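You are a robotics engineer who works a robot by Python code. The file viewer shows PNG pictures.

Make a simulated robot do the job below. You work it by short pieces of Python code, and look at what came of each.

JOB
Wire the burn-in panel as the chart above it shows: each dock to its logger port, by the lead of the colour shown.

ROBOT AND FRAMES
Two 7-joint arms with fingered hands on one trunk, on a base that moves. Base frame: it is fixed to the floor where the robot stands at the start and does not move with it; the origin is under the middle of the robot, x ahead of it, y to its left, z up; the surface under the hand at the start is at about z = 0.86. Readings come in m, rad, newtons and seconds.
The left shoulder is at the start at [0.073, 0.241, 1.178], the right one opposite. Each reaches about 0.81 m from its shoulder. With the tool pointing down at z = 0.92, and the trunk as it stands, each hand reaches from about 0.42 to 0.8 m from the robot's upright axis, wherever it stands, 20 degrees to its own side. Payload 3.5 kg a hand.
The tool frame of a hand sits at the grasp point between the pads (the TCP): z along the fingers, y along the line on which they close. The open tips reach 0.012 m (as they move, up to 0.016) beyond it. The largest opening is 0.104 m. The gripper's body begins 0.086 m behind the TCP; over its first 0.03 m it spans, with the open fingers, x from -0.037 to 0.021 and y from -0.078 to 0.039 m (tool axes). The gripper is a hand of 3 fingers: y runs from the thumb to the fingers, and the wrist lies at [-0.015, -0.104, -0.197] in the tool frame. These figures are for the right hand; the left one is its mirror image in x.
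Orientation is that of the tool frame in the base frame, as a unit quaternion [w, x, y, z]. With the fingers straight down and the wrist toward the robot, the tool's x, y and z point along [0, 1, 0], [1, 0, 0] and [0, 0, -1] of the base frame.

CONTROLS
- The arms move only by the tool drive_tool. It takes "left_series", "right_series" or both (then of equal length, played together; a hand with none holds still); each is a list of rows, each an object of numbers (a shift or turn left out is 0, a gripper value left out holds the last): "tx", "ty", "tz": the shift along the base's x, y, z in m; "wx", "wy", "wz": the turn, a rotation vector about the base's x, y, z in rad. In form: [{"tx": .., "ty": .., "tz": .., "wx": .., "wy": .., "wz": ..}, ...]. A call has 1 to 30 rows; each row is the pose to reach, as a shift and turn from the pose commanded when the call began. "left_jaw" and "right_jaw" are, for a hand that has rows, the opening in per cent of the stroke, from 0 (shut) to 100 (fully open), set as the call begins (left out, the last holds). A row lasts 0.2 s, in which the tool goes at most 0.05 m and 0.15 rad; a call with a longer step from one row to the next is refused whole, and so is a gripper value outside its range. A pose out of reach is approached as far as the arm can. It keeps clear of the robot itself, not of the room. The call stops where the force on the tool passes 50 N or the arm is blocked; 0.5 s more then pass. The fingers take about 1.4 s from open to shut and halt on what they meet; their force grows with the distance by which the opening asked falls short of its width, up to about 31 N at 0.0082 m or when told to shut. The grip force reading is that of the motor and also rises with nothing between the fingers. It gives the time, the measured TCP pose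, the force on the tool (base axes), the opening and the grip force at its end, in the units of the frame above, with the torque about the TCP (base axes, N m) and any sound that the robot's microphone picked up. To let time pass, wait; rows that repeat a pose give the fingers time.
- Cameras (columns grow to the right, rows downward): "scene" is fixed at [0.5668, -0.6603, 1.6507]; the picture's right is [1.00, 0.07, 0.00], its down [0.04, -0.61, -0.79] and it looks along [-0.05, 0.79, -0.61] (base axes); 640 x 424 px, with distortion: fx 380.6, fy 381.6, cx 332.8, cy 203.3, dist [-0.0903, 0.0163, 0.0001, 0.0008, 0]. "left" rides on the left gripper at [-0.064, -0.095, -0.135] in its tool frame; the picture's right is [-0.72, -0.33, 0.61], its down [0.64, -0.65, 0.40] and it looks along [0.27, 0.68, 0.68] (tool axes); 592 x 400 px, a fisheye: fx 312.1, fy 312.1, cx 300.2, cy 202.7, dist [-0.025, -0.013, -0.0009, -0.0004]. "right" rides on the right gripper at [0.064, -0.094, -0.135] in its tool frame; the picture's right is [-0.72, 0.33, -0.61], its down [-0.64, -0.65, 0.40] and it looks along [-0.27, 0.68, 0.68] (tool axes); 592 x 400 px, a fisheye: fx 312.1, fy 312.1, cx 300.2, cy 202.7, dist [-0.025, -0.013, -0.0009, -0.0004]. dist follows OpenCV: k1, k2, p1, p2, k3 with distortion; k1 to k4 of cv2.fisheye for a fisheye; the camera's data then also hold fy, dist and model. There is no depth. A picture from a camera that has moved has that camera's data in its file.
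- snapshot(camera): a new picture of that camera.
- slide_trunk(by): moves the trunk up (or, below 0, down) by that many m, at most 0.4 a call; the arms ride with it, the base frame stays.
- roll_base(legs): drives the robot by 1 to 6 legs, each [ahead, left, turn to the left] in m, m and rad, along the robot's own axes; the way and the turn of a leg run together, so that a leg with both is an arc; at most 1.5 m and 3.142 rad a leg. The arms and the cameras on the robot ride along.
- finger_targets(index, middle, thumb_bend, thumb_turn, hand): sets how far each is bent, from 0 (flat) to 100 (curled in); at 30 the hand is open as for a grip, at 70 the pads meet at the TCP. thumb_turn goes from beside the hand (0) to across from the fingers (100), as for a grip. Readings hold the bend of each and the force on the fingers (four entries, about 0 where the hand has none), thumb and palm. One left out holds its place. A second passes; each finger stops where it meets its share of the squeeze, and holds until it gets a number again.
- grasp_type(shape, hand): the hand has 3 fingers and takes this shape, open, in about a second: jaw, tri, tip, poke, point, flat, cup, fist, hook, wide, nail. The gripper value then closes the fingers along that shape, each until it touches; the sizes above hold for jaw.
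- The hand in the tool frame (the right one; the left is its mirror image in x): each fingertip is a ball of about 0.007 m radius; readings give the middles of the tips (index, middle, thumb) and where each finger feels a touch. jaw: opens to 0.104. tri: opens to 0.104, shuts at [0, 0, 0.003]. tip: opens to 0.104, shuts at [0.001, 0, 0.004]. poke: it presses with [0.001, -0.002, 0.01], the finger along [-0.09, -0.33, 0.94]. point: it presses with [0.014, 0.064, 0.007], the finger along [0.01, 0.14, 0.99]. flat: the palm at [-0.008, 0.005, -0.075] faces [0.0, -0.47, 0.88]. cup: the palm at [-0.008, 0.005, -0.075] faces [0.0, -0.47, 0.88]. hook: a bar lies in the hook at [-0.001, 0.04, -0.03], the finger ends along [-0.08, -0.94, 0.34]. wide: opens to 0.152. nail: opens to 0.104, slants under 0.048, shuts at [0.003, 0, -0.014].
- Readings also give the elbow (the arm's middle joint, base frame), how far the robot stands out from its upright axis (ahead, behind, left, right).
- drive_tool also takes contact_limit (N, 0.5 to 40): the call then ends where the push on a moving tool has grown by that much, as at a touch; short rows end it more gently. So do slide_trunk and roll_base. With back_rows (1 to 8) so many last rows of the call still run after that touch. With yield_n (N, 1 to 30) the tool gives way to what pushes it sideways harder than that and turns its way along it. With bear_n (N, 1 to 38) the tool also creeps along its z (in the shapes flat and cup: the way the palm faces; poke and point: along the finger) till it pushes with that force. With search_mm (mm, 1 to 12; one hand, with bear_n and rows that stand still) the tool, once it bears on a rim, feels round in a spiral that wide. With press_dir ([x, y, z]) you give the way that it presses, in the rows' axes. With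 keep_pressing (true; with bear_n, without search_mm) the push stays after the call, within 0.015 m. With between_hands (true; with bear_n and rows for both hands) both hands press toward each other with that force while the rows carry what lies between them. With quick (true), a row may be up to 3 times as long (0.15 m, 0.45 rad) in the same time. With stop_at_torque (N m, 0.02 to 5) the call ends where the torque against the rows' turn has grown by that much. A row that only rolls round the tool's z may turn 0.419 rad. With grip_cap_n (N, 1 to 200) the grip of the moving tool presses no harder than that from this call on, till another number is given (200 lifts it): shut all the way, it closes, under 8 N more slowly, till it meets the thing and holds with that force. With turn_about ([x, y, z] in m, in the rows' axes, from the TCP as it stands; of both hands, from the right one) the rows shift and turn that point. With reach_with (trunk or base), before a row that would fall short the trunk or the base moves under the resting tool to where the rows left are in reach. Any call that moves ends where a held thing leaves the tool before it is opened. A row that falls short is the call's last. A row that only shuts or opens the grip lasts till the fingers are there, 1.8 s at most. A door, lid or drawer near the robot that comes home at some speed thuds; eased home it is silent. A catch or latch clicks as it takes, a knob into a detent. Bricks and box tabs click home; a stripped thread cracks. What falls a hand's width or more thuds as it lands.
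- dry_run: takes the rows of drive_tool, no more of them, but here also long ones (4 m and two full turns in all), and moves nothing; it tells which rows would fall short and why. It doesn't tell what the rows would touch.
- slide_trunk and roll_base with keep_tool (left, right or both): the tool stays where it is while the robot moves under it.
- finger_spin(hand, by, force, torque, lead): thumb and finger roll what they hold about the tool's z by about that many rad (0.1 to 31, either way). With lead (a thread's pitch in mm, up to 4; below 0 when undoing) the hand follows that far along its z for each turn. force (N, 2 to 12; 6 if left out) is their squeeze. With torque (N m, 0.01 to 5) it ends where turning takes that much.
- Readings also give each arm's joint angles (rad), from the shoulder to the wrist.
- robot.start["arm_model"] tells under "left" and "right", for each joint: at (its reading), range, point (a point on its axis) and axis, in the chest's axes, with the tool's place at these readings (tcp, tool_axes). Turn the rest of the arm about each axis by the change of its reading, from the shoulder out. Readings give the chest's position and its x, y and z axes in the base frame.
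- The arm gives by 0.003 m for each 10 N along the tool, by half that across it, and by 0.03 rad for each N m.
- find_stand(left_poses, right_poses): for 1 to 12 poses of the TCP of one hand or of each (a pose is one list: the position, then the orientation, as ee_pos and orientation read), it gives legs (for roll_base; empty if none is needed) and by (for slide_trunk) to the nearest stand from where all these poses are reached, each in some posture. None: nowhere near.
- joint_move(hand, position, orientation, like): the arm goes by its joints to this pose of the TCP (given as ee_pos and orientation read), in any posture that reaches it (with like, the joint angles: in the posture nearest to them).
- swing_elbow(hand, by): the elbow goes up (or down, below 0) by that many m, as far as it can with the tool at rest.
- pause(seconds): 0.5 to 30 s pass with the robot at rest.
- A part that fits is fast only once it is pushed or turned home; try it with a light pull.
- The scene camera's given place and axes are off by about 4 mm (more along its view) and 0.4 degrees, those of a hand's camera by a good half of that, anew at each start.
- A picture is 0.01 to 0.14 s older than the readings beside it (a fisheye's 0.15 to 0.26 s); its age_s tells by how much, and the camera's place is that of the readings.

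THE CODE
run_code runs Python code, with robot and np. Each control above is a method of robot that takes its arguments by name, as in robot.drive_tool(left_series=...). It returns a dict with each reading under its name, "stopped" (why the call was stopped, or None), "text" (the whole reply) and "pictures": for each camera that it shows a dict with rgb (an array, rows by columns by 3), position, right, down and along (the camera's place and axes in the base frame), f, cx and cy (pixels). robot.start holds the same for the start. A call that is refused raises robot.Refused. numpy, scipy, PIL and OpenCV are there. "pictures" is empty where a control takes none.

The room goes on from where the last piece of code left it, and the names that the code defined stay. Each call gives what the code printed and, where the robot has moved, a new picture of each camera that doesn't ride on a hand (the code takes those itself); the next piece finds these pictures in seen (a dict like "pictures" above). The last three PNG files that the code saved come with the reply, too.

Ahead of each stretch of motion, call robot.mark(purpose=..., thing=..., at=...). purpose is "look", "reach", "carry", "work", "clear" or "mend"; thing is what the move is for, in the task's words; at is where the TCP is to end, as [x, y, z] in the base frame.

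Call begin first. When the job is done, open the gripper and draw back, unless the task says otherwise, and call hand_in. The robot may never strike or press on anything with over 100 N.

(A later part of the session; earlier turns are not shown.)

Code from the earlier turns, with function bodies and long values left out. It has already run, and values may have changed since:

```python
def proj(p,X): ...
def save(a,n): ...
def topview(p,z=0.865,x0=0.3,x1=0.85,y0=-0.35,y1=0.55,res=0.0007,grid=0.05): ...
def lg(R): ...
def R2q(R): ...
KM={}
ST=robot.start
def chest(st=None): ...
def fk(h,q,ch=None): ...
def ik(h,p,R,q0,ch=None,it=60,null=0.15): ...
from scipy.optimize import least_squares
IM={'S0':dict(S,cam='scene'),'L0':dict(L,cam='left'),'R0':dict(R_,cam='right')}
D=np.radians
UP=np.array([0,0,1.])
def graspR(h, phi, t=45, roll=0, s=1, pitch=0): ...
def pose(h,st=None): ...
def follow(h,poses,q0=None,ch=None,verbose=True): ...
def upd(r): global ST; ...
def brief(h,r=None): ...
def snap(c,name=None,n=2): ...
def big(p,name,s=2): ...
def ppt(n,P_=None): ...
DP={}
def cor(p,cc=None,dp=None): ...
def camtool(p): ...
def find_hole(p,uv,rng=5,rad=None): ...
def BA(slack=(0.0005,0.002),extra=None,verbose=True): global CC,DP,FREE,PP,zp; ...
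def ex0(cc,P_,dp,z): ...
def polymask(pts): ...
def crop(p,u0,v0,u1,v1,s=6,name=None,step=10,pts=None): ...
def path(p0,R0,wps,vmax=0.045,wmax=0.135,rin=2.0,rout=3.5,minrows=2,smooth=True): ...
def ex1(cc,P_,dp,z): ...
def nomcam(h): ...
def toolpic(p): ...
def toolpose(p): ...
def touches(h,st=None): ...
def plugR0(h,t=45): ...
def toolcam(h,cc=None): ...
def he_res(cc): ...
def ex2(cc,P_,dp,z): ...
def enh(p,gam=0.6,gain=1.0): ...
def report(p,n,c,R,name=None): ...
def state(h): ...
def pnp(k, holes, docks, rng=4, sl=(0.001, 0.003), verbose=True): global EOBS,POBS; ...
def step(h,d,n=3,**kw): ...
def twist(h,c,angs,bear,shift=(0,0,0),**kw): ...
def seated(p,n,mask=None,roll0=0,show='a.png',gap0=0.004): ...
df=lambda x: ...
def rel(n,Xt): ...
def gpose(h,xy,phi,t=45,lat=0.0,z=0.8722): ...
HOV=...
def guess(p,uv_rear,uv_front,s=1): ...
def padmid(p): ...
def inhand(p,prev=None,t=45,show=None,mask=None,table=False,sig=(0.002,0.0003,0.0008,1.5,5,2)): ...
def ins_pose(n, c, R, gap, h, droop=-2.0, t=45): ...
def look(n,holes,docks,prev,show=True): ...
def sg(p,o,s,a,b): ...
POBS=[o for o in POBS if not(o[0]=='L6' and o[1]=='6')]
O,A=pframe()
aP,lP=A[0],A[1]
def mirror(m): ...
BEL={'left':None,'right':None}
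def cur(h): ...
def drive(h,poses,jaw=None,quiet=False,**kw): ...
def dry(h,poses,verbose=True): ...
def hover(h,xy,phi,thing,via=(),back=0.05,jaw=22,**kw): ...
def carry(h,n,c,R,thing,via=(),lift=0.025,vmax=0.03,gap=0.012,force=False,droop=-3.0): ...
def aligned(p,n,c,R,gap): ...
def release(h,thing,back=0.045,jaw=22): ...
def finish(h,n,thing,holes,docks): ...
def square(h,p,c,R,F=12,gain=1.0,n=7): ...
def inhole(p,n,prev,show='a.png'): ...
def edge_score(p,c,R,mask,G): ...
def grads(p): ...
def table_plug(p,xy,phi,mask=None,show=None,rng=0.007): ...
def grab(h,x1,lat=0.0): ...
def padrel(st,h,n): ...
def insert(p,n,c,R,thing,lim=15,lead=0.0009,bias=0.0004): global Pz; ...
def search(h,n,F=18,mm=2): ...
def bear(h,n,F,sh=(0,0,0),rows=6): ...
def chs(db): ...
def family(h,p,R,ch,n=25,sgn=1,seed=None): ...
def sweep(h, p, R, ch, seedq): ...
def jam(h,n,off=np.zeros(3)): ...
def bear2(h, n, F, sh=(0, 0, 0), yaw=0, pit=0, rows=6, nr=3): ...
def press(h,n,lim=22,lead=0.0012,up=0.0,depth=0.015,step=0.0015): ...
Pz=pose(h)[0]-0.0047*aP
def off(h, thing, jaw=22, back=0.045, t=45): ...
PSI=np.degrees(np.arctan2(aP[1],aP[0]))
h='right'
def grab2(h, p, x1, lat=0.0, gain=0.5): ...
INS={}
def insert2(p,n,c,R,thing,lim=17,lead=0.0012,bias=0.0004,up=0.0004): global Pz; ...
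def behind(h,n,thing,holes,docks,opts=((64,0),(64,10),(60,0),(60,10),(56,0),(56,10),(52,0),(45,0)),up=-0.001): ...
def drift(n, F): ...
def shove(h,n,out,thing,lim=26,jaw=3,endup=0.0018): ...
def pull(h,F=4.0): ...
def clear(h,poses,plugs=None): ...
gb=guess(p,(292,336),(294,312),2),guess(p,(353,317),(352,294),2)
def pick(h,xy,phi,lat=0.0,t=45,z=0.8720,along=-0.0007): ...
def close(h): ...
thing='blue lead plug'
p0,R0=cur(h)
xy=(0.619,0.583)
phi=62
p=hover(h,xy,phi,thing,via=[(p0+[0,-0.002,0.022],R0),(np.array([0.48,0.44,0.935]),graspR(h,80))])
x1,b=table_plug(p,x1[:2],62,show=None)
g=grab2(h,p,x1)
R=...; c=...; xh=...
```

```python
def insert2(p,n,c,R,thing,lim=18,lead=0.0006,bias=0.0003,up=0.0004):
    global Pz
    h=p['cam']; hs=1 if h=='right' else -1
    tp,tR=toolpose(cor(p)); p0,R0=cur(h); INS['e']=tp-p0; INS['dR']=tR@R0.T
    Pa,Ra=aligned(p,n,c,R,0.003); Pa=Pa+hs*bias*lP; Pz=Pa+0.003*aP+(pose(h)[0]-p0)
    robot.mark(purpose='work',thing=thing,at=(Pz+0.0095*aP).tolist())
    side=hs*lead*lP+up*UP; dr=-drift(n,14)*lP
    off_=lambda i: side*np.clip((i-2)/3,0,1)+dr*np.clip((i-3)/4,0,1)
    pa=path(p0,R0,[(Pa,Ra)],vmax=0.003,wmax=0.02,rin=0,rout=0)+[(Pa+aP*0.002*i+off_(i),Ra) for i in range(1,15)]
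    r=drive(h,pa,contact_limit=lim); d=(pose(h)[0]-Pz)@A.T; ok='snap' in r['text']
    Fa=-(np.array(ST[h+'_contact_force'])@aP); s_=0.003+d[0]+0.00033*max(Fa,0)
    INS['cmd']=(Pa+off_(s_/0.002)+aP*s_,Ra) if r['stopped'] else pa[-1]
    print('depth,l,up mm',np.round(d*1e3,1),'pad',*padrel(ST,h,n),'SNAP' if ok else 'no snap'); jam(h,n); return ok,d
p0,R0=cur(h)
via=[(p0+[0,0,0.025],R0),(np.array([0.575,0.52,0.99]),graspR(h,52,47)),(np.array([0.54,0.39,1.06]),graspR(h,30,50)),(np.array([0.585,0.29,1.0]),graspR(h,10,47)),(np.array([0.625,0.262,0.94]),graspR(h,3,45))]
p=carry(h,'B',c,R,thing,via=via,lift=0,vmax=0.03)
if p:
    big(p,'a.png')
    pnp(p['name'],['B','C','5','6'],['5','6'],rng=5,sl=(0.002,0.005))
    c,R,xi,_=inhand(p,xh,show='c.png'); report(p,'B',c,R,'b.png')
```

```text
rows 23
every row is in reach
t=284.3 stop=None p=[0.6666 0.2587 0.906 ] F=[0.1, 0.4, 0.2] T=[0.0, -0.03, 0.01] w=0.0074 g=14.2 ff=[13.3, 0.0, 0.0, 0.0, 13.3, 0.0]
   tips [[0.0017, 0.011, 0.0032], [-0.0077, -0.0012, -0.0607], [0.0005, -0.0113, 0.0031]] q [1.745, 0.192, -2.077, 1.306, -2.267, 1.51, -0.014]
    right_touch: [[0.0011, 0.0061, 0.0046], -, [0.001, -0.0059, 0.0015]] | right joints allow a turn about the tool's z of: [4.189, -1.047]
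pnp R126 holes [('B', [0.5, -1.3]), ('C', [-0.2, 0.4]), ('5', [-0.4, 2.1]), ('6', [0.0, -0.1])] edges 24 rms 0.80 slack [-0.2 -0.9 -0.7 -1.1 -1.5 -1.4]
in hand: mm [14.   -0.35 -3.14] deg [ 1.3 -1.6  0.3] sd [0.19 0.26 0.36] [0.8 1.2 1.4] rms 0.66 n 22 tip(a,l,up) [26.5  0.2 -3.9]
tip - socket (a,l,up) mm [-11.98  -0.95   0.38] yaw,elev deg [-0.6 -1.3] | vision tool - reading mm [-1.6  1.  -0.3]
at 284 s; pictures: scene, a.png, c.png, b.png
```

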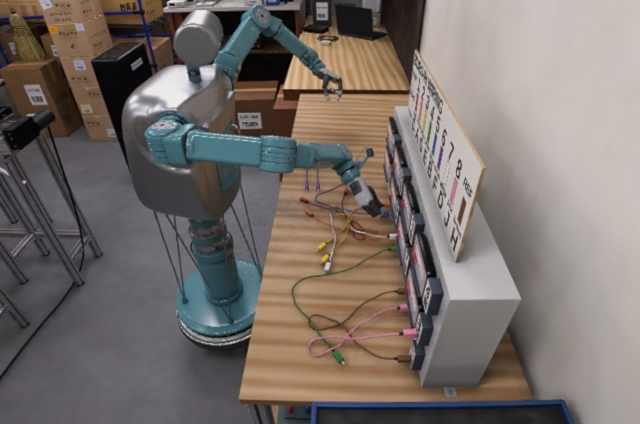

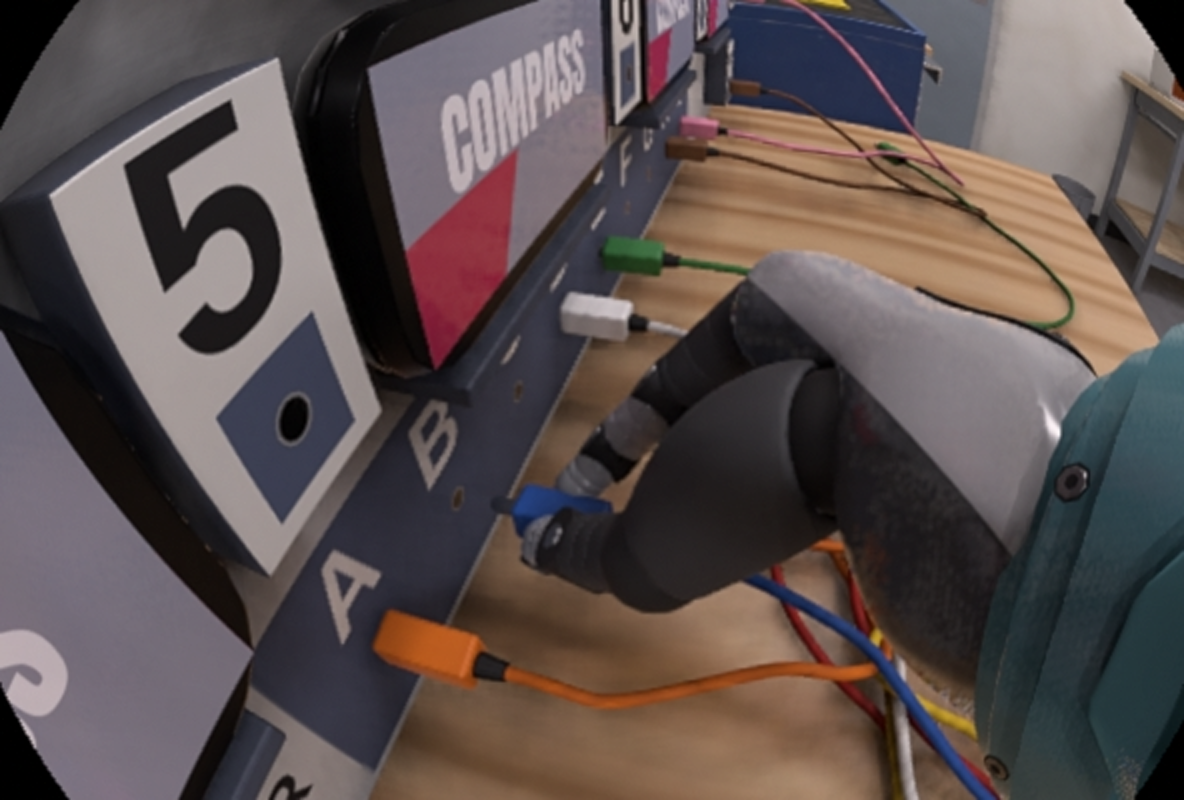

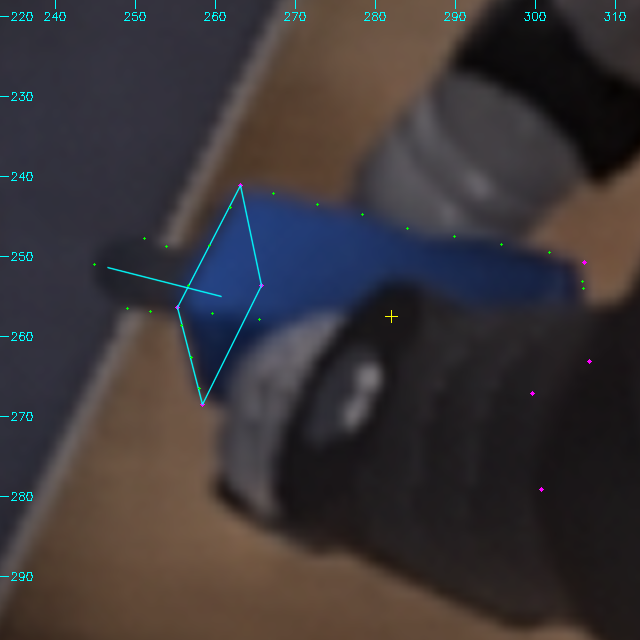

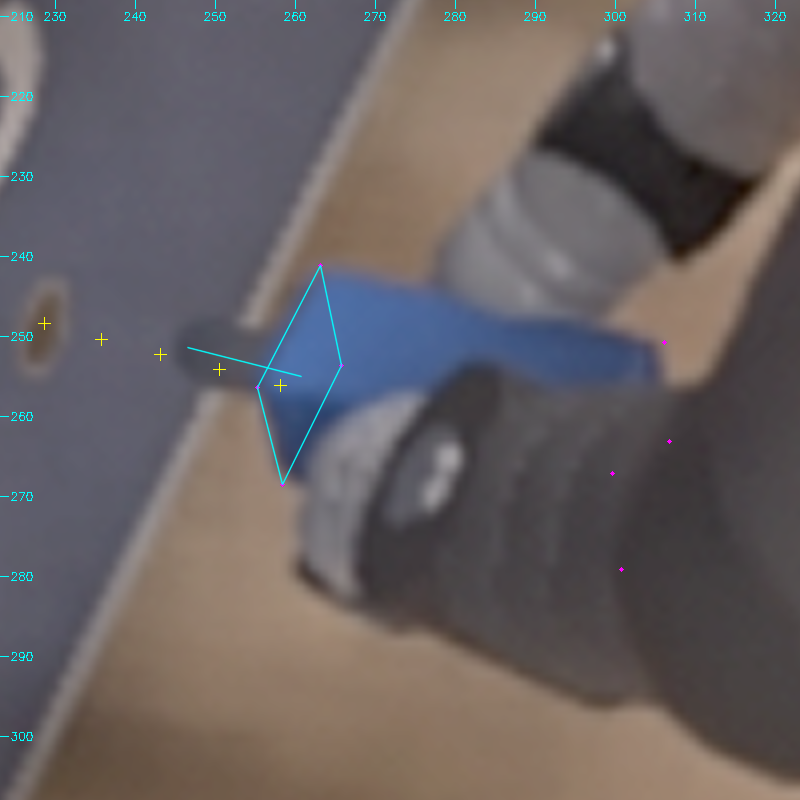

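```python
def anchor(p,n,w=0.7):
    # shift the picture's pose so that socket n projects where it was found
    k=p['name']; o=[o for o in POBS if o[0]==k and o[1]==n]
    if not o: print('no own hole'); return
    uv=np.array(o[0][2]); u0=proj(cor(p),ppt(n)); e=(uv-u0)
    if np.linalg.norm(e)>2.5: print('residual too large',e); return
    tgt=u0+w*e; x0=DP[k].copy()
    s=least_squares(lambda d:proj(cor(IM[k],None,{k:x0+np.r_[d,0,0,0,0]}),ppt(n))-tgt,np.zeros(2),x_scale=0.001); DP[k]=x0+np.r_[s.x,0,0,0,0]; print('anchor',np.round(e,1),np.round(s.x*1e3,2))
anchor(p,'B',0.55); report(p,'B',c,R)
ok,d=insert2(p,'B',c,R,thing,lim=18)
if not ok:
    p=snap(h); pnp(p['name'],['5'],['5','6'],rng=4,sl=(0.002,0.005)); xx=xi.copy(); xx[0]-=0.002; out=inhole(p,'B',xx)
```

```text
anchor [-0.5  1.3] [ 0.18 -0.45]
tip - socket (a,l,up) mm [-12.07  -1.31   0.7 ] yaw,elev deg [-0.6 -1.3] | vision tool - reading mm [-1.7  0.6 -0. ]
t=288.2 stop=stopped in row 16 (right hand): the force on the tool changed by as much as was asked; the commanded pose now lies on the row's line, as far along as the tool got p=[0.6865 0.2629 0.9052] F=[-5.7, -2.7, 3.6] T=[0.01, -0.01, -0.07] w=0.0066 g=30.8 ff=[32.9, 0.0, 0.1, 0.0, 30.7, 0.0]
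   tips [[0.0017, 0.011, 0.0032], [-0.0071, -0.002, -0.0586], [0.0002, -0.0097, 0.0012]] q [1.714, 0.122, -2.084, 1.145, -2.278, 1.47, -0.075]
    right_touch: [[0.0005, 0.0068, 0.0041], -, [-0.0007, -0.0047, 0.0019]] | right joints allow a turn about the tool's z of: [4.189, -1.047] | heard: snap | stopped in row 16 (right hand): the force on the tool changed by as much as was asked; the commanded pose now lies on the row's line, as far along as the tool got
depth,l,up mm [8.2 1.6 0.5] pad [-14.6   0.6   3.6] [-5.9 -2.4  3.6] SNAP
F [-5.9 -2.4  3.6] M at mouth [ 0.027  0.019 -0.022]
at 288 s; pictures: scene
```

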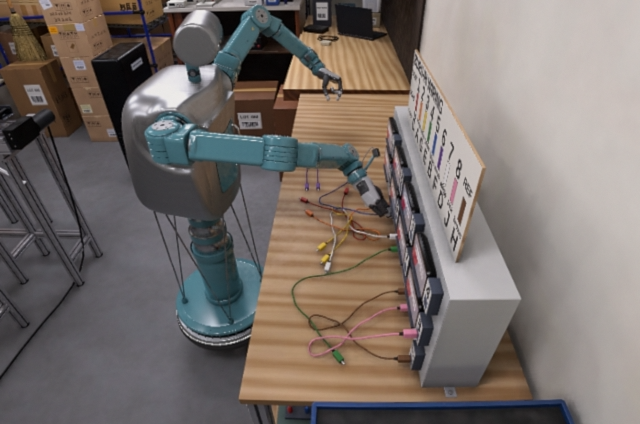

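```python
p=finish(h,'B',thing,['C','5','6'],['5','6'])
if p:
    for n in ('A','D','E'): seated(p,n,HOV[h],-14 if n=='E' else 0,gap0=0.001,show=None)
s=snap('scene',n=4); save(topview(cor(s),0.867,0.30,0.76,-0.05,0.7,0.0006),'c.png')
```

```text
pull: cmd 4.9 mm, moved 0.6 mm, force along 2.4 N [ 2.4 -2.5  2.5] None []
t=290.8 stop=None p=[0.6547 0.2634 0.9366] F=[0.5, -0.2, -1.3] T=[-0.04, -0.01, 0.02] w=0.0241 g=0.1 ff=[0.0, 0.0, 0.0, 0.0, 0.0, 0.0]
   tips [[0.0001, 0.0181, 0.0041], [-0.0088, -0.0039, -0.048], [0.0004, -0.0201, 0.0028]] q [1.81, 0.213, -2.066, 1.414, -2.262, 1.587, 0.007]
    right joints allow a turn about the tool's z of: [4.189, -1.047]
pnp R127 holes [('5', [-0.3, -0.2]), ('6', [0.2, 0.3])] edges 40 rms 0.66 slack [ 0.9  0.4  1.6 -2.9 -2.  -0. ]
seated B gap,l,up mm [ 0.68  0.37 -0.28] deg [ 1.2 -3.1 -1.9] sd [0.26 0.22 0.35] [1.1 1.7 1. ] rms 0.38
seated A gap,l,up mm [ 0.68  0.37 -0.05] deg [ 3.3 -2.4 -2.9] sd [0.24 0.13 0.35] [0.5 1.4 0.6] rms 0.76
seated D gap,l,up mm [-0.07  0.1  -0.1 ] deg [ 6.3 -5.8 -5.8] sd [0.17 0.31 0.28] [1.3 1.2 1.4] rms 0.84
seated E gap,l,up mm [ 3.16 -0.15 -0.01] deg [  5.7  -3.  -16.5] sd [0.18 0.34 0.28] [1.4 1.1 1.6] rms 1.02
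at 291 s; pictures: scene, a.png, b.png, c.png
```

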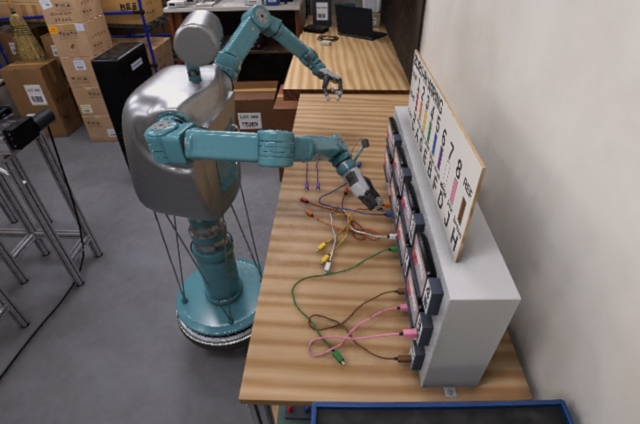

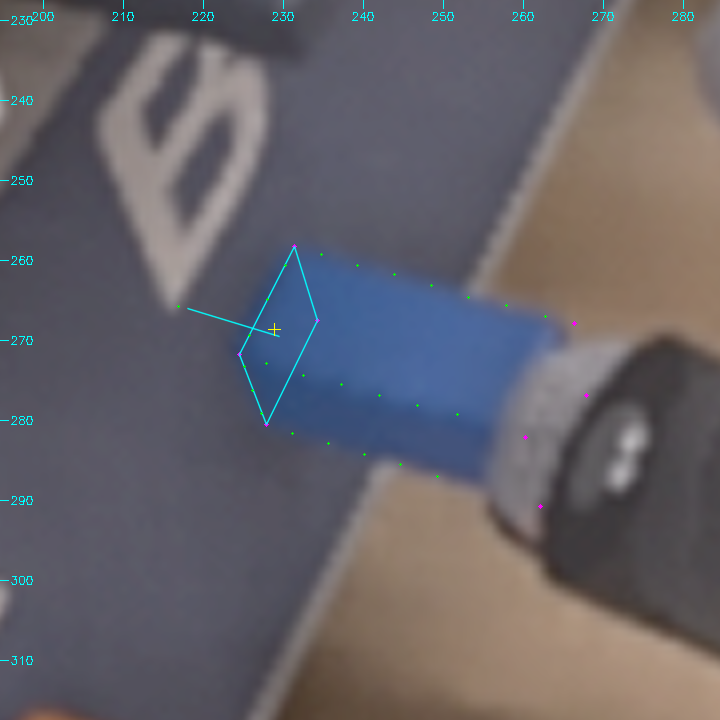

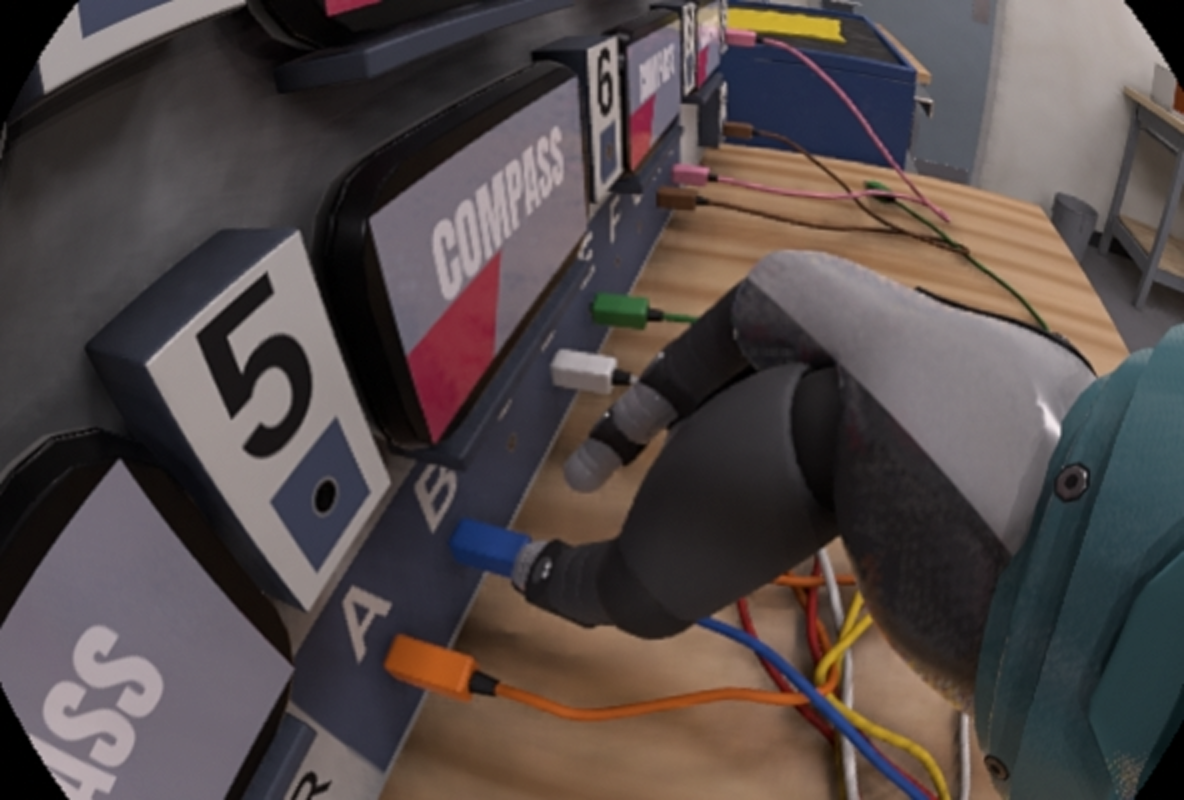

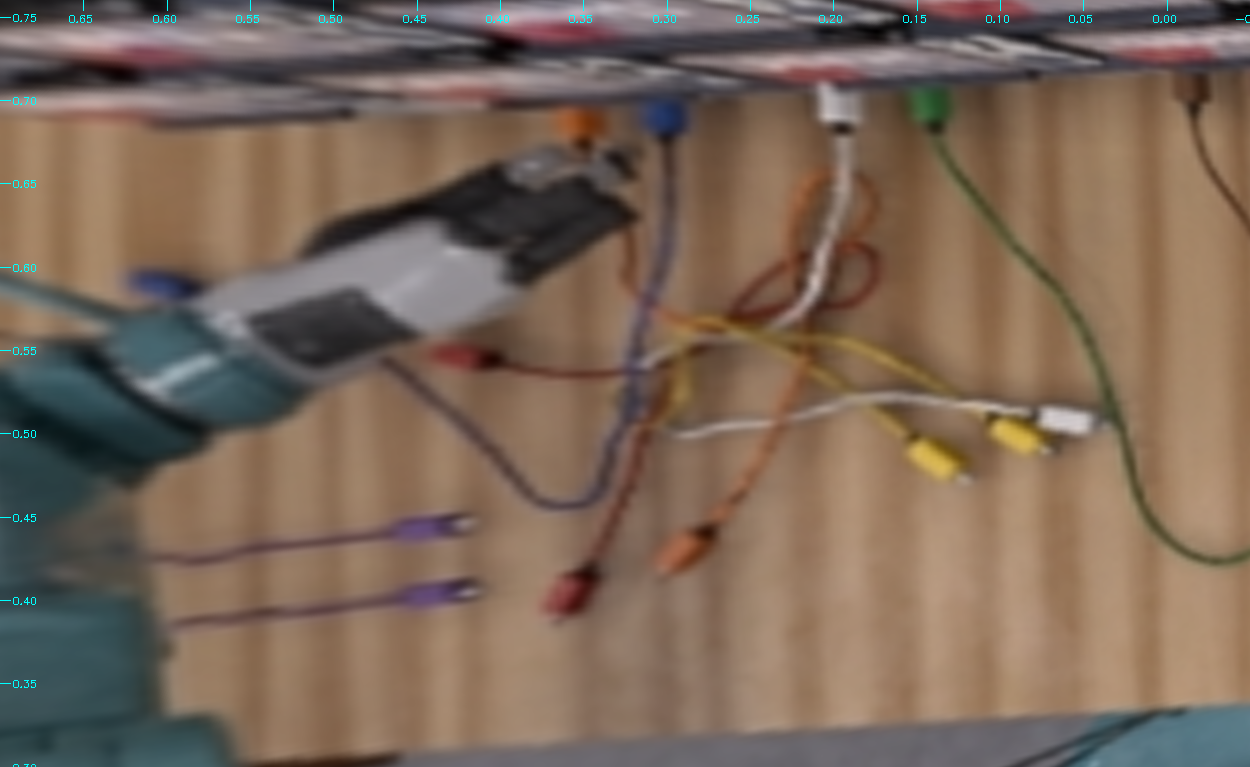

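```python
thing='red lead plug'; p0,R0=cur(h); xy=(0.547,0.419); phi=71
p=hover(h,xy,phi,thing,via=[(np.array([0.61,0.29,0.95]),graspR(h,18)),(np.array([0.555,0.35,0.935]),graspR(h,52))])
if p:
    big(p,'b.png'); pnp(p['name'],['5'],['5'],rng=5,sl=(0.002,0.004)); x1,b=table_plug(p,xy,phi,show='a.png')
    save(topview(cor(p),0.863,0.44,0.66,0.28,0.62,0.0003),'c.png')
```

```text
rows 13
right hand would fall short: row 10, 11, 12, 13, 14 (row 10: joint 5 at its end (1 is at the shoulder); short by 0.011 m and 0.07 rad; another posture of the arm reaches the last pose; with reach_with the robot looks for a place from which the rows are in reach)
at 291 s; pictures: scene
```

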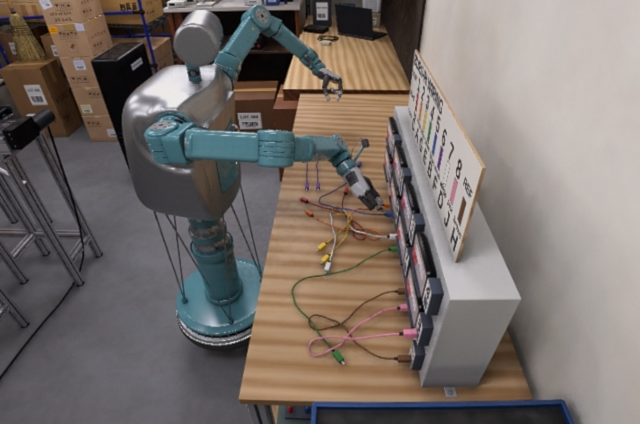

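```python
def manifold(h,p_,R_,ch=None,q0=None,n=26):
    # wrist angles over the elbow's swivel, wrist limits lifted
    ch=ch or chest(); keep=KM[h]['rng'].copy(); KM[h]['rng']=keep.copy(); KM[h]['rng'][4]=[-9,9]; KM[h]['rng'][6]=[-9,9]; KM[h]['rng'][5]=[-3,3]
    out=[]
    try:
        for q1,q2,q3 in ((0.3,0.5,0.0),(0.45,0.6,-0.45),(0.8,0.7,-0.95),(1.1,0.7,-1.35),(1.4,0.6,-1.75),(1.7,0.5,-2.1),(1.95,0.4,-2.45)):
            s=np.array([q1,q2,q3,1.6,-2.8,0.9,-0.8]) if h=='right' else np.array([q1,q2,q3,1.6,0.5,0.9,2.0])
            q,e,m=ik(h,p_,R_,s,ch,it=70,null=0.0)
            if e<1e-3:
                if q[5]<0: q=q+np.array([0,0,0,0,np.pi,-2*q[5],np.pi])
                w=lambda a:(a+np.pi)%(2*np.pi)-np.pi
                q[4]=w(q[4]); q[6]=w(q[6]); out.append((q,fk(h,q,ch)[2][3]))
    finally: KM[h]['rng']=keep
    for q,el in out: print('  ',q.round(2),'flipped q5,q7',np.round([w(q[4]+np.pi),w(q[6]+np.pi)],2),'elbow',el.round(2))
    return out
for xy_,ph in(((0.547,0.419),70),((0.584,0.603),61),((0.404,0.356),145),((0.43,0.29),125)):
    print(xy_,ph); manifold(h,*gpose(h,xy_,ph))
```

```text
(0.547, 0.419) 70
   [ 0.65  0.35 -0.84  1.88 -3.02  1.09 -1.51] flipped q5,q7 [0.12 1.63] elbow [0.23 0.1  0.93]
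   [ 0.76  0.43 -0.98  1.88 -3.01  1.07 -1.36] flipped q5,q7 [0.14 1.78] elbow [0.25 0.08 0.95]
   [ 0.94  0.51 -1.22  1.88 -2.99  1.04 -1.14] flipped q5,q7 [0.16 2.01] elbow [0.28 0.06 0.99]
   [ 1.14  0.56 -1.46  1.88 -2.98  1.01 -0.92] flipped q5,q7 [0.17 2.22] elbow [0.3  0.05 1.03]
   [ 1.36  0.55 -1.72  1.88 -2.97  0.98 -0.69] flipped q5,q7 [0.17 2.45] elbow [0.33 0.05 1.07]
   [ 1.54  0.51 -1.95  1.88 -2.98  0.95 -0.47] flipped q5,q7 [0.16 2.67] elbow [0.34 0.06 1.11]
   [ 1.69  0.44 -2.13  1.88 -2.99  0.92 -0.28] flipped q5,q7 [0.15 2.86] elbow [0.36 0.08 1.15]
(0.584, 0.603) 61
   [ 0.83 -0.28 -0.94  1.19  2.84  1.1  -1.25] flipped q5,q7 [-0.3   1.89] elbow [0.26 0.29 0.96]
   [ 0.93 -0.23 -1.09  1.19  2.95  1.13 -1.13] flipped q5,q7 [-0.19  2.02] elbow [0.28 0.28 0.98]
   [ 1.06 -0.17 -1.29  1.19  3.1   1.15 -0.96] flipped q5,q7 [-0.04  2.19] elbow [0.31 0.26 1.  ]
   [ 1.19 -0.15 -1.47  1.19 -3.05  1.14 -0.8 ] flipped q5,q7 [0.09 2.34] elbow [0.33 0.26 1.03]
   [ 1.33 -0.15 -1.67  1.19 -2.91  1.12 -0.64] flipped q5,q7 [0.24 2.5 ] elbow [0.34 0.26 1.06]
   [ 1.46 -0.17 -1.85  1.19 -2.78  1.08 -0.49] flipped q5,q7 [0.36 2.65] elbow [0.35 0.26 1.09]
   [ 1.57 -0.21 -2.02  1.19 -2.66  1.03 -0.35] flipped q5,q7 [0.48 2.79] elbow [0.36 0.27 1.12]
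(0.404, 0.356) 145
   [ 1.65  0.74 -2.06  1.67 -0.43  0.62  2.51] flipped q5,q7 [ 2.71 -0.63] elbow [0.31 0.   1.14]
   [ 1.95  0.51 -2.57  1.67  0.39  0.61  1.89] flipped q5,q7 [-2.76 -1.25] elbow [0.34 0.05 1.21]
   [ 1.95  0.51 -2.57  1.67  0.39  0.61  1.89] flipped q5,q7 [-2.76 -1.25] elbow [0.34 0.05 1.21]
   [ 1.95  0.51 -2.57  1.67  0.39  0.61  1.89] flipped q5,q7 [-2.76 -1.25] elbow [0.34 0.05 1.21]
   [ 1.95  0.51 -2.57  1.67  0.39  0.61  1.89] flipped q5,q7 [-2.76 -1.25] elbow [0.34 0.05 1.21]
   [ 1.91  0.56 -2.48  1.67  0.24  0.59  2.  ] flipped q5,q7 [-2.91 -1.14] elbow [0.34 0.04 1.2 ]
   [ 1.84  0.63 -2.36  1.67  0.02  0.58  2.17] flipped q5,q7 [-3.13 -0.97] elbow [0.33 0.02 1.18]
(0.43, 0.29) 125
   [ 1.8   0.94 -2.28  1.8  -0.16  0.39  2.36] flipped q5,q7 [ 2.98 -0.78] elbow [ 0.27 -0.05  1.17]
   [ 0.95  1.01 -1.14  1.8  -1.19  0.73  3.11] flipped q5,q7 [ 1.95 -0.03] elbow [ 0.21 -0.06  1.06]
   [ 1.97  0.81 -2.57  1.8   0.41  0.41  1.89] flipped q5,q7 [-2.73 -1.25] elbow [ 0.29 -0.02  1.21]
   [ 1.97  0.81 -2.57  1.8   0.41  0.41  1.89] flipped q5,q7 [-2.73 -1.25] elbow [ 0.29 -0.02  1.21]
   [ 1.97  0.81 -2.57  1.8   0.41  0.41  1.89] flipped q5,q7 [-2.73 -1.25] elbow [ 0.29 -0.02  1.21]
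   [ 1.92  0.87 -2.47  1.8   0.2   0.39  2.06] flipped q5,q7 [-2.94 -1.08] elbow [ 0.28 -0.03  1.19]
   [ 1.84  0.92 -2.34  1.8  -0.04  0.39  2.26] flipped q5,q7 [ 3.1  -0.88] elbow [ 0.27 -0.04  1.18]
at 291 s; pictures: none, as the robot has not moved
```

```python
def best5(h,p_,R_,ch):
    import io,contextlib
    with contextlib.redirect_stdout(io.StringIO()): o=manifold(h,p_,R_,ch)
    o=[(q,el) for q,el in o if q[4]<0 and q[2]>-2.3]
    return max(o,key=lambda s:s[0][4])[0].round(2) if o else None
t0,Rc0=chest()
for nm,dv in(('dz-.05',(0,0,-.05)),('dz-.10',(0,0,-.10)),('dy+.08',(0,.08,0)),('dy-.08',(0,-.08,0)),('dy-.15',(0,-.15,0)),('dx-.06',(-.06,0,0))):
    print(nm,best5(h,*gpose(h,(0.547,0.419),70),(t0+dv,Rc0)),best5(h,*gpose(h,(0.584,0.603),61),(t0+dv,Rc0)))
for ph,t in((70,41),(70,38),(62,45),(78,45),(64,42)):
    print(ph,t,best5(h,*gpose(h,(0.547,0.419),ph,t),(t0,Rc0)))
G,Rg=gpose(h,(0.547,0.419),70)
print(robot.find_stand(right_poses=[list(map(float,np.r_[G,R2q(Rg)]))])['text'][:400])
```

```text
dz-.05 [ 1.46  0.58 -1.69  1.97 -2.84  1.04 -0.74] [ 1.7  -0.19 -1.98  1.29 -2.56  1.07 -0.38]
dz-.10 [ 1.78  0.56 -1.89  2.03 -2.69  1.01 -0.57] [ 1.82 -0.17 -1.94  1.35 -2.44  1.09 -0.42]
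dy+.08 [ 0.6   0.58 -0.75  1.96 -2.86  0.98 -1.56] [ 1.63  0.04 -2.05  1.5  -2.76  1.06 -0.28]
dy-.08 [ 1.65  0.2  -2.08  1.72 -2.88  0.99 -0.29] None
dy-.15 [ 1.62 -0.01 -2.04  1.52 -2.79  1.   -0.32] None
dx-.06 [ 1.21  0.48 -1.45  1.63 -2.86  0.85 -1.  ] [ 1.54 -0.3  -2.03  0.82 -2.55  0.79 -0.53]
70 41 [ 1.59  0.48 -1.97  1.87 -2.88  0.98 -0.53]
70 38 [ 1.76  0.38 -2.16  1.86 -2.8   0.95 -0.39]
62 45 [ 1.68  0.38 -2.12  1.89 -2.93  1.1  -0.21]
78 45 [ 0.81  0.49 -1.01  1.84 -2.83  0.93 -1.49]
64 42 [ 1.71  0.37 -2.14  1.89 -2.87  1.06 -0.27]
legs: []
by: 0.0
at 291 s; pictures: scene
```

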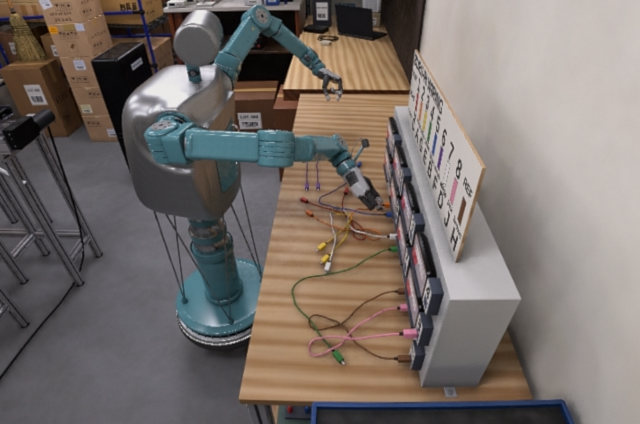

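```python
def solve_fixq3(h,p_,R_,ch,q3,seed):
    keep=KM[h]['rng'].copy(); KM[h]['rng']=keep.copy(); KM[h]['rng'][4]=[-9,9]; KM[h]['rng'][6]=[-9,9]; KM[h]['rng'][5]=[-3,3]; KM[h]['rng'][2]=[q3-1e-4,q3+1e-4]
    try:
        def r(x):
            q=np.r_[x[:2],q3,x[2:]]; pc,Rc,_,_=fk(h,q,ch); return np.r_[pc-p_,0.3*lg(R_@Rc.T)]
        s=least_squares(r,np.delete(seed,2)); q=np.r_[s.x[:2],q3,s.x[2:]]
    finally: KM[h]['rng']=keep
    return q,np.linalg.norm(s.fun)
wr=lambda a:(a+np.pi)%(2*np.pi)-np.pi
def table(h,name,p_,R_,ch=None):
    ch=ch or chest(); lo,hi=KM[h]['rng'].T; print(name)
    for q3,q1 in((-0.6,0.6),(-1.0,0.9),(-1.4,1.2),(-1.8,1.5),(-2.2,1.8)):
        q,e=solve_fixq3(h,p_,R_,ch,q3,np.array([q1,0.6,q3,1.5,-2.7,1.0,-0.8]))
        if e>1e-3: print('    -'); continue
        if q[5]<0: q=q+np.array([0,0,0,0,np.pi,-2*q[5],np.pi])
        q[4]=wr(q[4]); q[6]=wr(q[6]); f=q.copy(); f[4]=wr(q[4]+np.pi); f[5]*=-1; f[6]=wr(q[6]+np.pi)
        m=lambda q:np.min(np.minimum(q-lo,hi-q))
        print('   ',q.round(2),'m %.2f'%m(q),'| flip',f[4:].round(2),'m %.2f'%m(f),'elbow',fk(h,q,ch)[2][3].round(2))
Ri45=graspR(h,PSI+-1,43)
for n in('C','5','1','2','4'): table(h,n,ppt(n)-0.012*aP+0.005*UP,Ri45)
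table(h,'E64',ppt('E')-0.035*aP,graspR(h,PSI,62))
table(h,'green',*gpose(h,(0.553,-0.21),-52))
for b_ in(0.42,0.25,0.1): table(h,'r1 b%.2f'%b_,*gpose(h,(0.404,0.356),145),chs(b_-0.425))
```

```text
C
    [ 0.95  0.08 -0.6   1.24  2.72  1.58 -0.94] m 0.14 | flip [-0.42 -1.58  2.2 ] m 0.43 elbow [0.31 0.18 0.98]
    [ 1.13  0.25 -1.    1.24  3.09  1.64 -0.69] m -0.22 | flip [-0.06 -1.64  2.46] m 0.36 elbow [0.33 0.13 1.02]
    [ 1.35  0.34 -1.4   1.24 -2.86  1.62 -0.44] m 0.00 | flip [ 0.28 -1.62  2.7 ] m 0.30 elbow [0.35 0.11 1.07]
    [ 1.58  0.33 -1.8   1.24 -2.55  1.52 -0.23] m 0.31 | flip [ 0.59 -1.52  2.91] m 0.09 elbow [0.36 0.11 1.12]
    [ 1.79  0.24 -2.2   1.24 -2.24  1.35 -0.05] m 0.37 | flip [ 0.9  -1.35  3.09] m -0.09 elbow [0.37 0.14 1.18]
5
    [ 1.07 -0.17 -0.6   1.27  2.58  1.85 -1.03] m 0.16 | flip [-0.57 -1.85  2.11] m 0.16 elbow [0.32 0.25 1.01]
    [ 1.28  0.03 -1.    1.27  3.07  1.94 -0.73] m -0.21 | flip [-0.07 -1.94  2.41] m 0.06 elbow [0.35 0.2  1.06]
    [ 1.52  0.13 -1.4   1.27 -2.74  1.9  -0.43] m 0.11 | flip [ 0.4  -1.9   2.71] m 0.11 elbow [0.37 0.17 1.12]
    [ 1.78  0.12 -1.8   1.27 -2.33  1.74 -0.2 ] m 0.27 | flip [ 0.81 -1.74  2.94] m 0.06 elbow [0.38 0.18 1.18]
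    [ 2.02  0.01 -2.2   1.27 -1.95  1.5  -0.04] m 0.37 | flip [ 1.19 -1.5   3.1 ] m -0.10 elbow [0.37 0.21 1.25]
1
    [ 1.3  -0.17 -0.6   1.26  2.68  2.   -1.13] m 0.01 | flip [-0.46 -2.    2.01] m 0.01 elbow [0.35 0.25 1.08]
    [ 1.51  0.03 -1.    1.26 -3.06  2.06 -0.8 ] m -0.20 | flip [ 0.08 -2.06  2.35] m -0.05 elbow [0.37 0.2  1.12]
    [ 1.75  0.12 -1.4   1.26 -2.57  1.97 -0.5 ] m 0.04 | flip [ 0.58 -1.97  2.64] m 0.04 elbow [0.38 0.18 1.19]
    [ 2.    0.11 -1.8   1.26 -2.15  1.77 -0.3 ] m 0.23 | flip [ 0.99 -1.77  2.84] m 0.16 elbow [0.37 0.18 1.25]
    [ 2.24  0.01 -2.2   1.26 -1.77  1.51 -0.19] m 0.37 | flip [ 1.37 -1.51  2.95] m 0.05 elbow [0.34 0.21 1.31]
2
    [ 1.27  0.34 -0.6   1.52  3.05  1.93 -1.18] m -0.19 | flip [-0.09 -1.93  1.96] m 0.08 elbow [0.35 0.1  1.07]
    [ 1.48  0.53 -1.    1.52 -2.84  1.9  -0.87] m 0.02 | flip [ 0.3  -1.9   2.27] m 0.11 elbow [0.34 0.05 1.12]
    [ 1.74  0.61 -1.4   1.52 -2.53  1.79 -0.64] m 0.22 | flip [ 0.61 -1.79  2.5 ] m 0.22 elbow [0.34 0.03 1.18]
    [ 2.01  0.61 -1.8   1.52 -2.28  1.63 -0.47] m 0.38 | flip [ 0.86 -1.63  2.67] m 0.33 elbow [0.33 0.04 1.24]
    [ 2.26  0.51 -2.2   1.52 -2.03  1.42 -0.33] m 0.37 | flip [ 1.11 -1.42  2.81] m 0.19 elbow [0.32 0.06 1.3 ]
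4
    [ 1.55  0.77 -0.6   0.62 -2.78  1.06 -1.66] m 0.08 | flip [ 0.36 -1.06  1.48] m 0.59 elbow [ 0.3  -0.01  1.16]
    [ 1.66  0.84 -1.    0.62 -2.52  1.   -1.55] m 0.34 | flip [ 0.62 -1.    1.59] m 0.59 elbow [ 0.29 -0.02  1.17]
    [ 1.79  0.87 -1.4   0.62 -2.27  0.94 -1.46] m 0.59 | flip [ 0.87 -0.94  1.68] m 0.59 elbow [ 0.29 -0.03  1.19]
    [ 1.93  0.87 -1.8   0.62 -2.02  0.85 -1.4 ] m 0.59 | flip [ 1.12 -0.85  1.75] m 0.59 elbow [ 0.29 -0.03  1.21]
    [ 2.06  0.83 -2.2   0.62 -1.75  0.76 -1.35] m 0.37 | flip [ 1.39 -0.76  1.79] m 0.37 elbow [ 0.29 -0.02  1.23]
E64
    [ 0.71  0.41 -0.6   1.52  2.68  1.3  -0.65] m 0.19 | flip [-0.47 -1.3   2.49] m 0.51 elbow [0.24 0.08 0.95]
    [ 0.92  0.6  -1.    1.52  2.89  1.4  -0.39] m -0.03 | flip [-0.25 -1.4   2.76] m 0.25 elbow [0.27 0.03 1.  ]
    [ 1.17  0.68 -1.4   1.52  3.09  1.43 -0.15] m -0.23 | flip [-0.05 -1.43  2.99] m 0.01 elbow [0.29 0.02 1.05]
    [ 1.44  0.67 -1.8   1.52 -3.01  1.42  0.07] m -0.14 | flip [ 0.14 -1.42 -3.07] m -0.06 elbow [0.32 0.02 1.1 ]
    [ 1.69  0.58 -2.2   1.52 -2.81  1.37  0.31] m 0.05 | flip [ 0.33 -1.37 -2.83] m 0.17 elbow [0.34 0.04 1.15]
green
    [ 0.95  0.71 -0.6   0.97  3.07  1.68 -0.44] m -0.21 | flip [-0.07 -1.68  2.7 ] m 0.30 elbow [ 0.26 -0.    1.02]
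    [ 1.1   0.81 -1.    0.97 -2.9   1.66 -0.28] m -0.04 | flip [ 0.24 -1.66  2.86] m 0.14 elbow [ 0.27 -0.02  1.06]
    [ 1.28  0.86 -1.4   0.97 -2.64  1.61 -0.15] m 0.23 | flip [ 0.51 -1.61  2.99] m 0.01 elbow [ 0.27 -0.03  1.09]
    [ 1.48  0.86 -1.8   0.97 -2.39  1.53 -0.04] m 0.47 | flip [ 0.75 -1.53  3.1 ] m -0.10 elbow [ 0.28 -0.03  1.11]
    [ 1.66  0.8  -2.2   0.97 -2.14  1.42  0.05] m 0.37 | flip [ 1.01 -1.42 -3.09] m -0.09 elbow [ 0.3  -0.02  1.14]
r1 b0.42
    [ 0.68  0.51 -0.6   1.67 -1.57  1.36  3.07] m -0.07 | flip [ 1.57 -1.36 -0.07] m 0.64 elbow [0.23 0.05 0.95]
    [ 0.91  0.7  -1.    1.67 -1.31  1.08  3.03] m -0.03 | flip [ 1.83 -1.08 -0.11] m 0.84 elbow [0.26 0.   1.01]
    [ 1.19  0.78 -1.4   1.67 -1.05  0.86  2.93] m 0.08 | flip [ 2.09 -0.86 -0.22] m 0.77 elbow [ 0.28 -0.01  1.06]
    [ 1.47  0.77 -1.8   1.67 -0.73  0.69  2.73] m 0.27 | flip [ 2.41 -0.69 -0.41] m 0.45 elbow [ 0.3  -0.01  1.11]
    [ 1.75  0.68 -2.2   1.67 -0.23  0.58  2.37] m 0.37 | flip [ 2.91 -0.58 -0.77] m -0.04 elbow [0.32 0.01 1.16]
r1 b0.25
    [ 0.69 -0.01 -0.6   1.49 -2.01  1.39 -3.09] m -0.09 | flip [ 1.13 -1.39  0.05] m 0.39 elbow [0.25 0.03 0.93]
    [ 0.92  0.22 -1.    1.49 -1.69  1.06 -2.99] m 0.01 | flip [ 1.45 -1.06  0.15] m 0.62 elbow [ 0.29 -0.03  0.97]
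    [ 1.19  0.32 -1.4   1.49 -1.37  0.76 -3.01] m -0.01 | flip [ 1.77 -0.76  0.13] m 0.72 elbow [ 0.33 -0.06  1.03]
    [ 1.47  0.31 -1.8   1.49 -0.91  0.5   3.07] m -0.07 | flip [ 2.23 -0.5  -0.07] m 0.63 elbow [ 0.36 -0.06  1.09]
    [ 1.74  0.19 -2.2   1.48  0.01  0.36  2.41] m 0.37 | flip [-3.13 -0.36 -0.73] m -0.27 elbow [ 0.37 -0.02  1.16]
r1 b0.10
    [ 0.84 -0.43 -0.6   0.96 -2.23  1.2   3.11] m -0.10 | flip [ 0.92 -1.2  -0.03] m -0.02 elbow [ 0.26 -0.    0.98]
    [ 1.01 -0.27 -1.    0.96 -1.83  0.99 -3.06] m -0.05 | flip [ 1.31 -0.99  0.09] m 0.13 elbow [ 0.3  -0.04  1.  ]
    [ 1.22 -0.19 -1.4   0.96 -1.4   0.75 -3.04] m -0.04 | flip [ 1.74 -0.75  0.1 ] m 0.21 elbow [ 0.33 -0.06  1.04]
    [ 1.44 -0.2  -1.8   0.96 -0.83  0.54  3.07] m -0.07 | flip [ 2.31 -0.54 -0.07] m 0.21 elbow [ 0.35 -0.05  1.09]
    [ 1.64 -0.29 -2.2   0.96  0.02  0.44  2.6 ] m 0.11 | flip [-3.12 -0.44 -0.54] m -0.26 elbow [ 0.35 -0.03  1.13]
at 291 s; pictures: none, as the robot has not moved
```

```python
def bestm(h,p_,R_,ch):
    lo,hi=KM[h]['rng'].T; best=(-9,None)
    for q3,q1 in((-0.6,0.6),(-1.0,0.9),(-1.4,1.2),(-1.8,1.5),(-2.2,1.8)):
        q,e=solve_fixq3(h,p_,R_,ch,q3,np.array([q1,0.6,q3,1.5,-2.7,1.0,-0.8]))
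        if e>1e-3: continue
        if q[5]<0: q=q+np.array([0,0,0,0,np.pi,-2*q[5],np.pi])
        q[4]=wr(q[4]+2)-2; q[6]=wr(q[6]+1.5)-1.5
        m=np.min(np.minimum(q-lo,hi-q))
        if m>best[0]: best=(m,q,fk(h,q,ch)[2][3])
    return '%.2f %s el z %.2f'%(best[0],best[1].round(2),best[2][2]) if best[1] is not None else None
T={'r2':gpose(h,(0.547,0.419),68),'blue':gpose(h,(0.584,0.603),59),'r1':gpose(h,(0.404,0.356),140),'orange':gpose(h,(0.43,0.29),121),'green':gpose(h,(0.553,-0.21),-54)}
for n in('C','5','1','2','4'): T[n]=(ppt(n)-0.012*aP+0.005*UP,Ri45)
T['E64']=(ppt('E')-0.035*aP,graspR(h,PSI,62))
for dv in((0,0,-0.08),(0,0,-0.14),(-0.06,0,-0.08)):
    print(dv)
    for k,(p_,R_) in T.items(): print('  ',k,bestm(h,p_,R_,(t0+dv,Rc0)))
print(robot.start['chest position'],robot.start['chest axes'],robot.start['trunk travel left (down, up)'])
```

```text
(0, 0, -0.08)
   r2 0.11 [ 1.64  0.56 -1.8   2.01 -2.75  1.08 -0.62] el z 1.07
   blue 0.25 [ 1.65 -0.15 -1.8   1.32 -2.6   1.2  -0.51] el z 1.06
   r1 0.07 [ 0.79  0.62 -0.6   1.87 -1.5   1.32 -2.94] el z 0.90
   orange 0.20 [ 0.71  0.95 -0.6   1.98 -1.47  1.01 -2.8 ] el z 0.95
   green 0.37 [ 1.86  0.87 -2.2   1.09 -2.13  1.57 -0.02] el z 1.11
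   C 0.41 [ 1.75  0.37 -1.8   1.34 -2.42  1.6  -0.29] el z 1.09
   5 0.37 [ 2.2   0.01 -2.2   1.27 -1.81  1.51 -0.16] el z 1.22
   1 0.37 [ 2.38 -0.02 -2.2   1.15 -1.64  1.53 -0.37] el z 1.26
   2 0.37 [ 2.4   0.47 -2.2   1.42 -1.89  1.44 -0.49] el z 1.26
   4 0.16 [ 2.03  0.65 -1.8   0.2  -1.82  0.91 -1.74] el z 1.17
   E64 0.17 [ 1.89  0.64 -2.2   1.67 -2.69  1.41  0.21] el z 1.12
(0, 0, -0.14)
   r2 0.29 [ 1.82  0.56 -1.8   2.06 -2.57  1.09 -0.63] el z 1.05
   blue 0.26 [ 1.82 -0.15 -1.8   1.37 -2.43  1.21 -0.52] el z 1.06
   r1 0.20 [ 0.93  0.65 -0.6   1.91 -1.43  1.36 -2.8 ] el z 0.87
   orange 0.33 [ 0.86  0.98 -0.6   2.03 -1.41  1.08 -2.67] el z 0.91
   green 0.34 [ 2.    0.9  -2.2   1.15 -2.13  1.67 -0.11] el z 1.07
   C 0.37 [ 1.88  0.38 -1.8   1.36 -2.32  1.64 -0.36] el z 1.07
   5 0.37 [ 2.31 -0.   -2.2   1.22 -1.7   1.52 -0.28] el z 1.19
   1 0.34 [ 2.45 -0.06 -2.2   0.99 -1.57  1.56 -0.54] el z 1.22
   2 0.37 [ 2.49  0.42 -2.2   1.29 -1.79  1.45 -0.64] el z 1.22
   4 None
   E64 0.28 [ 2.04  0.67 -2.2   1.73 -2.59  1.42  0.12] el z 1.10
(-0.06, 0, -0.08)
   r2 0.20 [ 1.66  0.5  -1.8   1.76 -2.67  0.9  -0.71] el z 1.07
   blue 0.18 [ 1.63 -0.23 -1.8   0.99 -2.53  0.99 -0.67] el z 1.06
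   r1 -0.07 [ 0.92  0.5  -0.6   1.58 -1.51  1.41 -3.07] el z 0.91
   orange 0.10 [ 0.84  0.77 -0.6   1.71 -1.48  1.14 -2.9 ] el z 0.93
   green 0.34 [ 1.66  0.52 -2.2   0.38 -1.96  1.4  -0.32] el z 1.06
   C 0.47 [ 1.72  0.19 -1.8   0.89 -2.39  1.4  -0.47] el z 1.09
   5 0.36 [ 1.9  -0.04 -1.8   0.82 -2.23  1.59 -0.49] el z 1.14
   1 0.28 [ 1.94 -0.12 -1.4   0.61 -2.52  1.7  -0.8 ] el z 1.16
   2 0.50 [ 2.1   0.39 -1.8   1.02 -2.17  1.51 -0.76] el z 1.19
   4 None
   E64 0.24 [ 1.85  0.5  -2.2   1.34 -2.62  1.23  0.13] el z 1.11
[0.0535, -0.0007, 1.1812] [[0.989, 0.0, -0.1482], [0.0, 1.0, 0.0], [0.1482, 0.0, 0.989]] [-0.275, 0.479]
at 291 s; pictures: none, as the robot has not moved
```

```python
G,Rg=gpose(h,(0.547,0.419),69)
robot.mark(purpose='reach',thing='red lead plug',at=G.tolist())
r=upd(robot.slide_trunk(by=-0.07,keep_tool='right')); BEL['left']=BEL['right']=None
brief('right'); print(chest(),ST['left_ee_pos'],ST['stands out'],ST['trunk travel left (down, up)'])
p0,R0=cur(h); Hv=G-0.05*Rg[:,2]
pa=path(p0,R0,[(np.array([0.61,0.29,0.95]),graspR(h,18)),(np.array([0.555,0.35,0.935]),graspR(h,52)),(Hv,Rg)]); dry(h,pa+[(G,Rg)]); follow(h,pa+[(G,Rg)])
```

```text
t=292.4 stop=None p=[0.6546 0.2638 0.9371] F=[-0.3, 0.8, 0.8] T=[-0.01, 0.01, -0.01] w=0.0241 g=0.0 ff=[0.1, 0.0, 0.0, 0.1, 0.0, 0.0]
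   tips [[0.0001, 0.0181, 0.0041], [-0.009, -0.0037, -0.0477], [0.0004, -0.0201, 0.0028]] q [2.018, 0.29, -1.979, 1.602, -2.187, 1.723, -0.024]
(array([0.0786, 0.4241, 1.1079]), array([[ 0.9754, -0.0049,  0.2206],
       [ 0.0047,  1.    ,  0.0011],
       [-0.2206, -0.    ,  0.9754]])) [0.4673, 0.877, 0.9508] [0.67, 0.24, 0.642, 0.371] [-0.201, 0.553]
every row is in reach
  max err 0.0000 min margin 0.03 end q [ 1.48  0.6  -1.59  2.1  -2.83  1.18 -0.78] elbow [0.352 0.038 1.02 ]
at 292 s; pictures: scene
```

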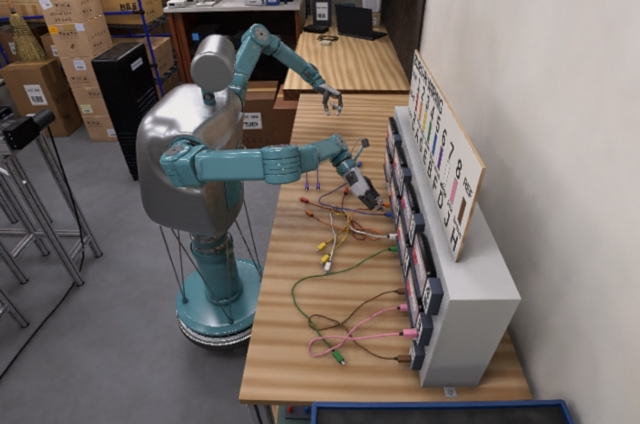

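```python
xy=(0.547,0.419); phi=69
p=hover(h,xy,phi,thing,via=[(np.array([0.61,0.29,0.95]),graspR(h,18)),(np.array([0.555,0.35,0.935]),graspR(h,52))])
if p:
    big(p,'b.png'); pnp(p['name'],['5'],['5'],rng=5,sl=(0.002,0.004)); x1,b=table_plug(p,xy,71,show='a.png')
    save(topview(cor(p),0.863,0.44,0.66,0.28,0.62,0.0003),'c.png')
```

```text
rows 12
every row is in reach
t=295.1 stop=None p=[0.5349 0.3822 0.9084] F=[-0.2, 0.3, -0.3] T=[-0.01, -0.02, 0.03] w=0.0241 g=0.0 ff=[0.0, 0.1, 0.0, 0.0, 0.0, 0.0]
   tips [[0.0001, 0.0181, 0.0041], [-0.009, -0.0037, -0.0477], [0.0004, -0.0201, 0.0028]] q [2.072, 0.62, -2.121, 2.238, -2.747, 1.028, -0.351]
    right joints allow a turn about the tool's z of: [6.283, 0.0]
pnp R129 holes [('5', [0.1, 0.2])] edges 15 rms 0.35 slack [ 1.1  0.9 -0.5 -0.4  0.9  1.6]
plug centre [0.5432 0.4201] phi,roll,pitch [77.5 -3.2  0.1] score 0.75 rms 0.61 n 32
at 295 s; pictures: scene, b.png, a.png, c.png
```

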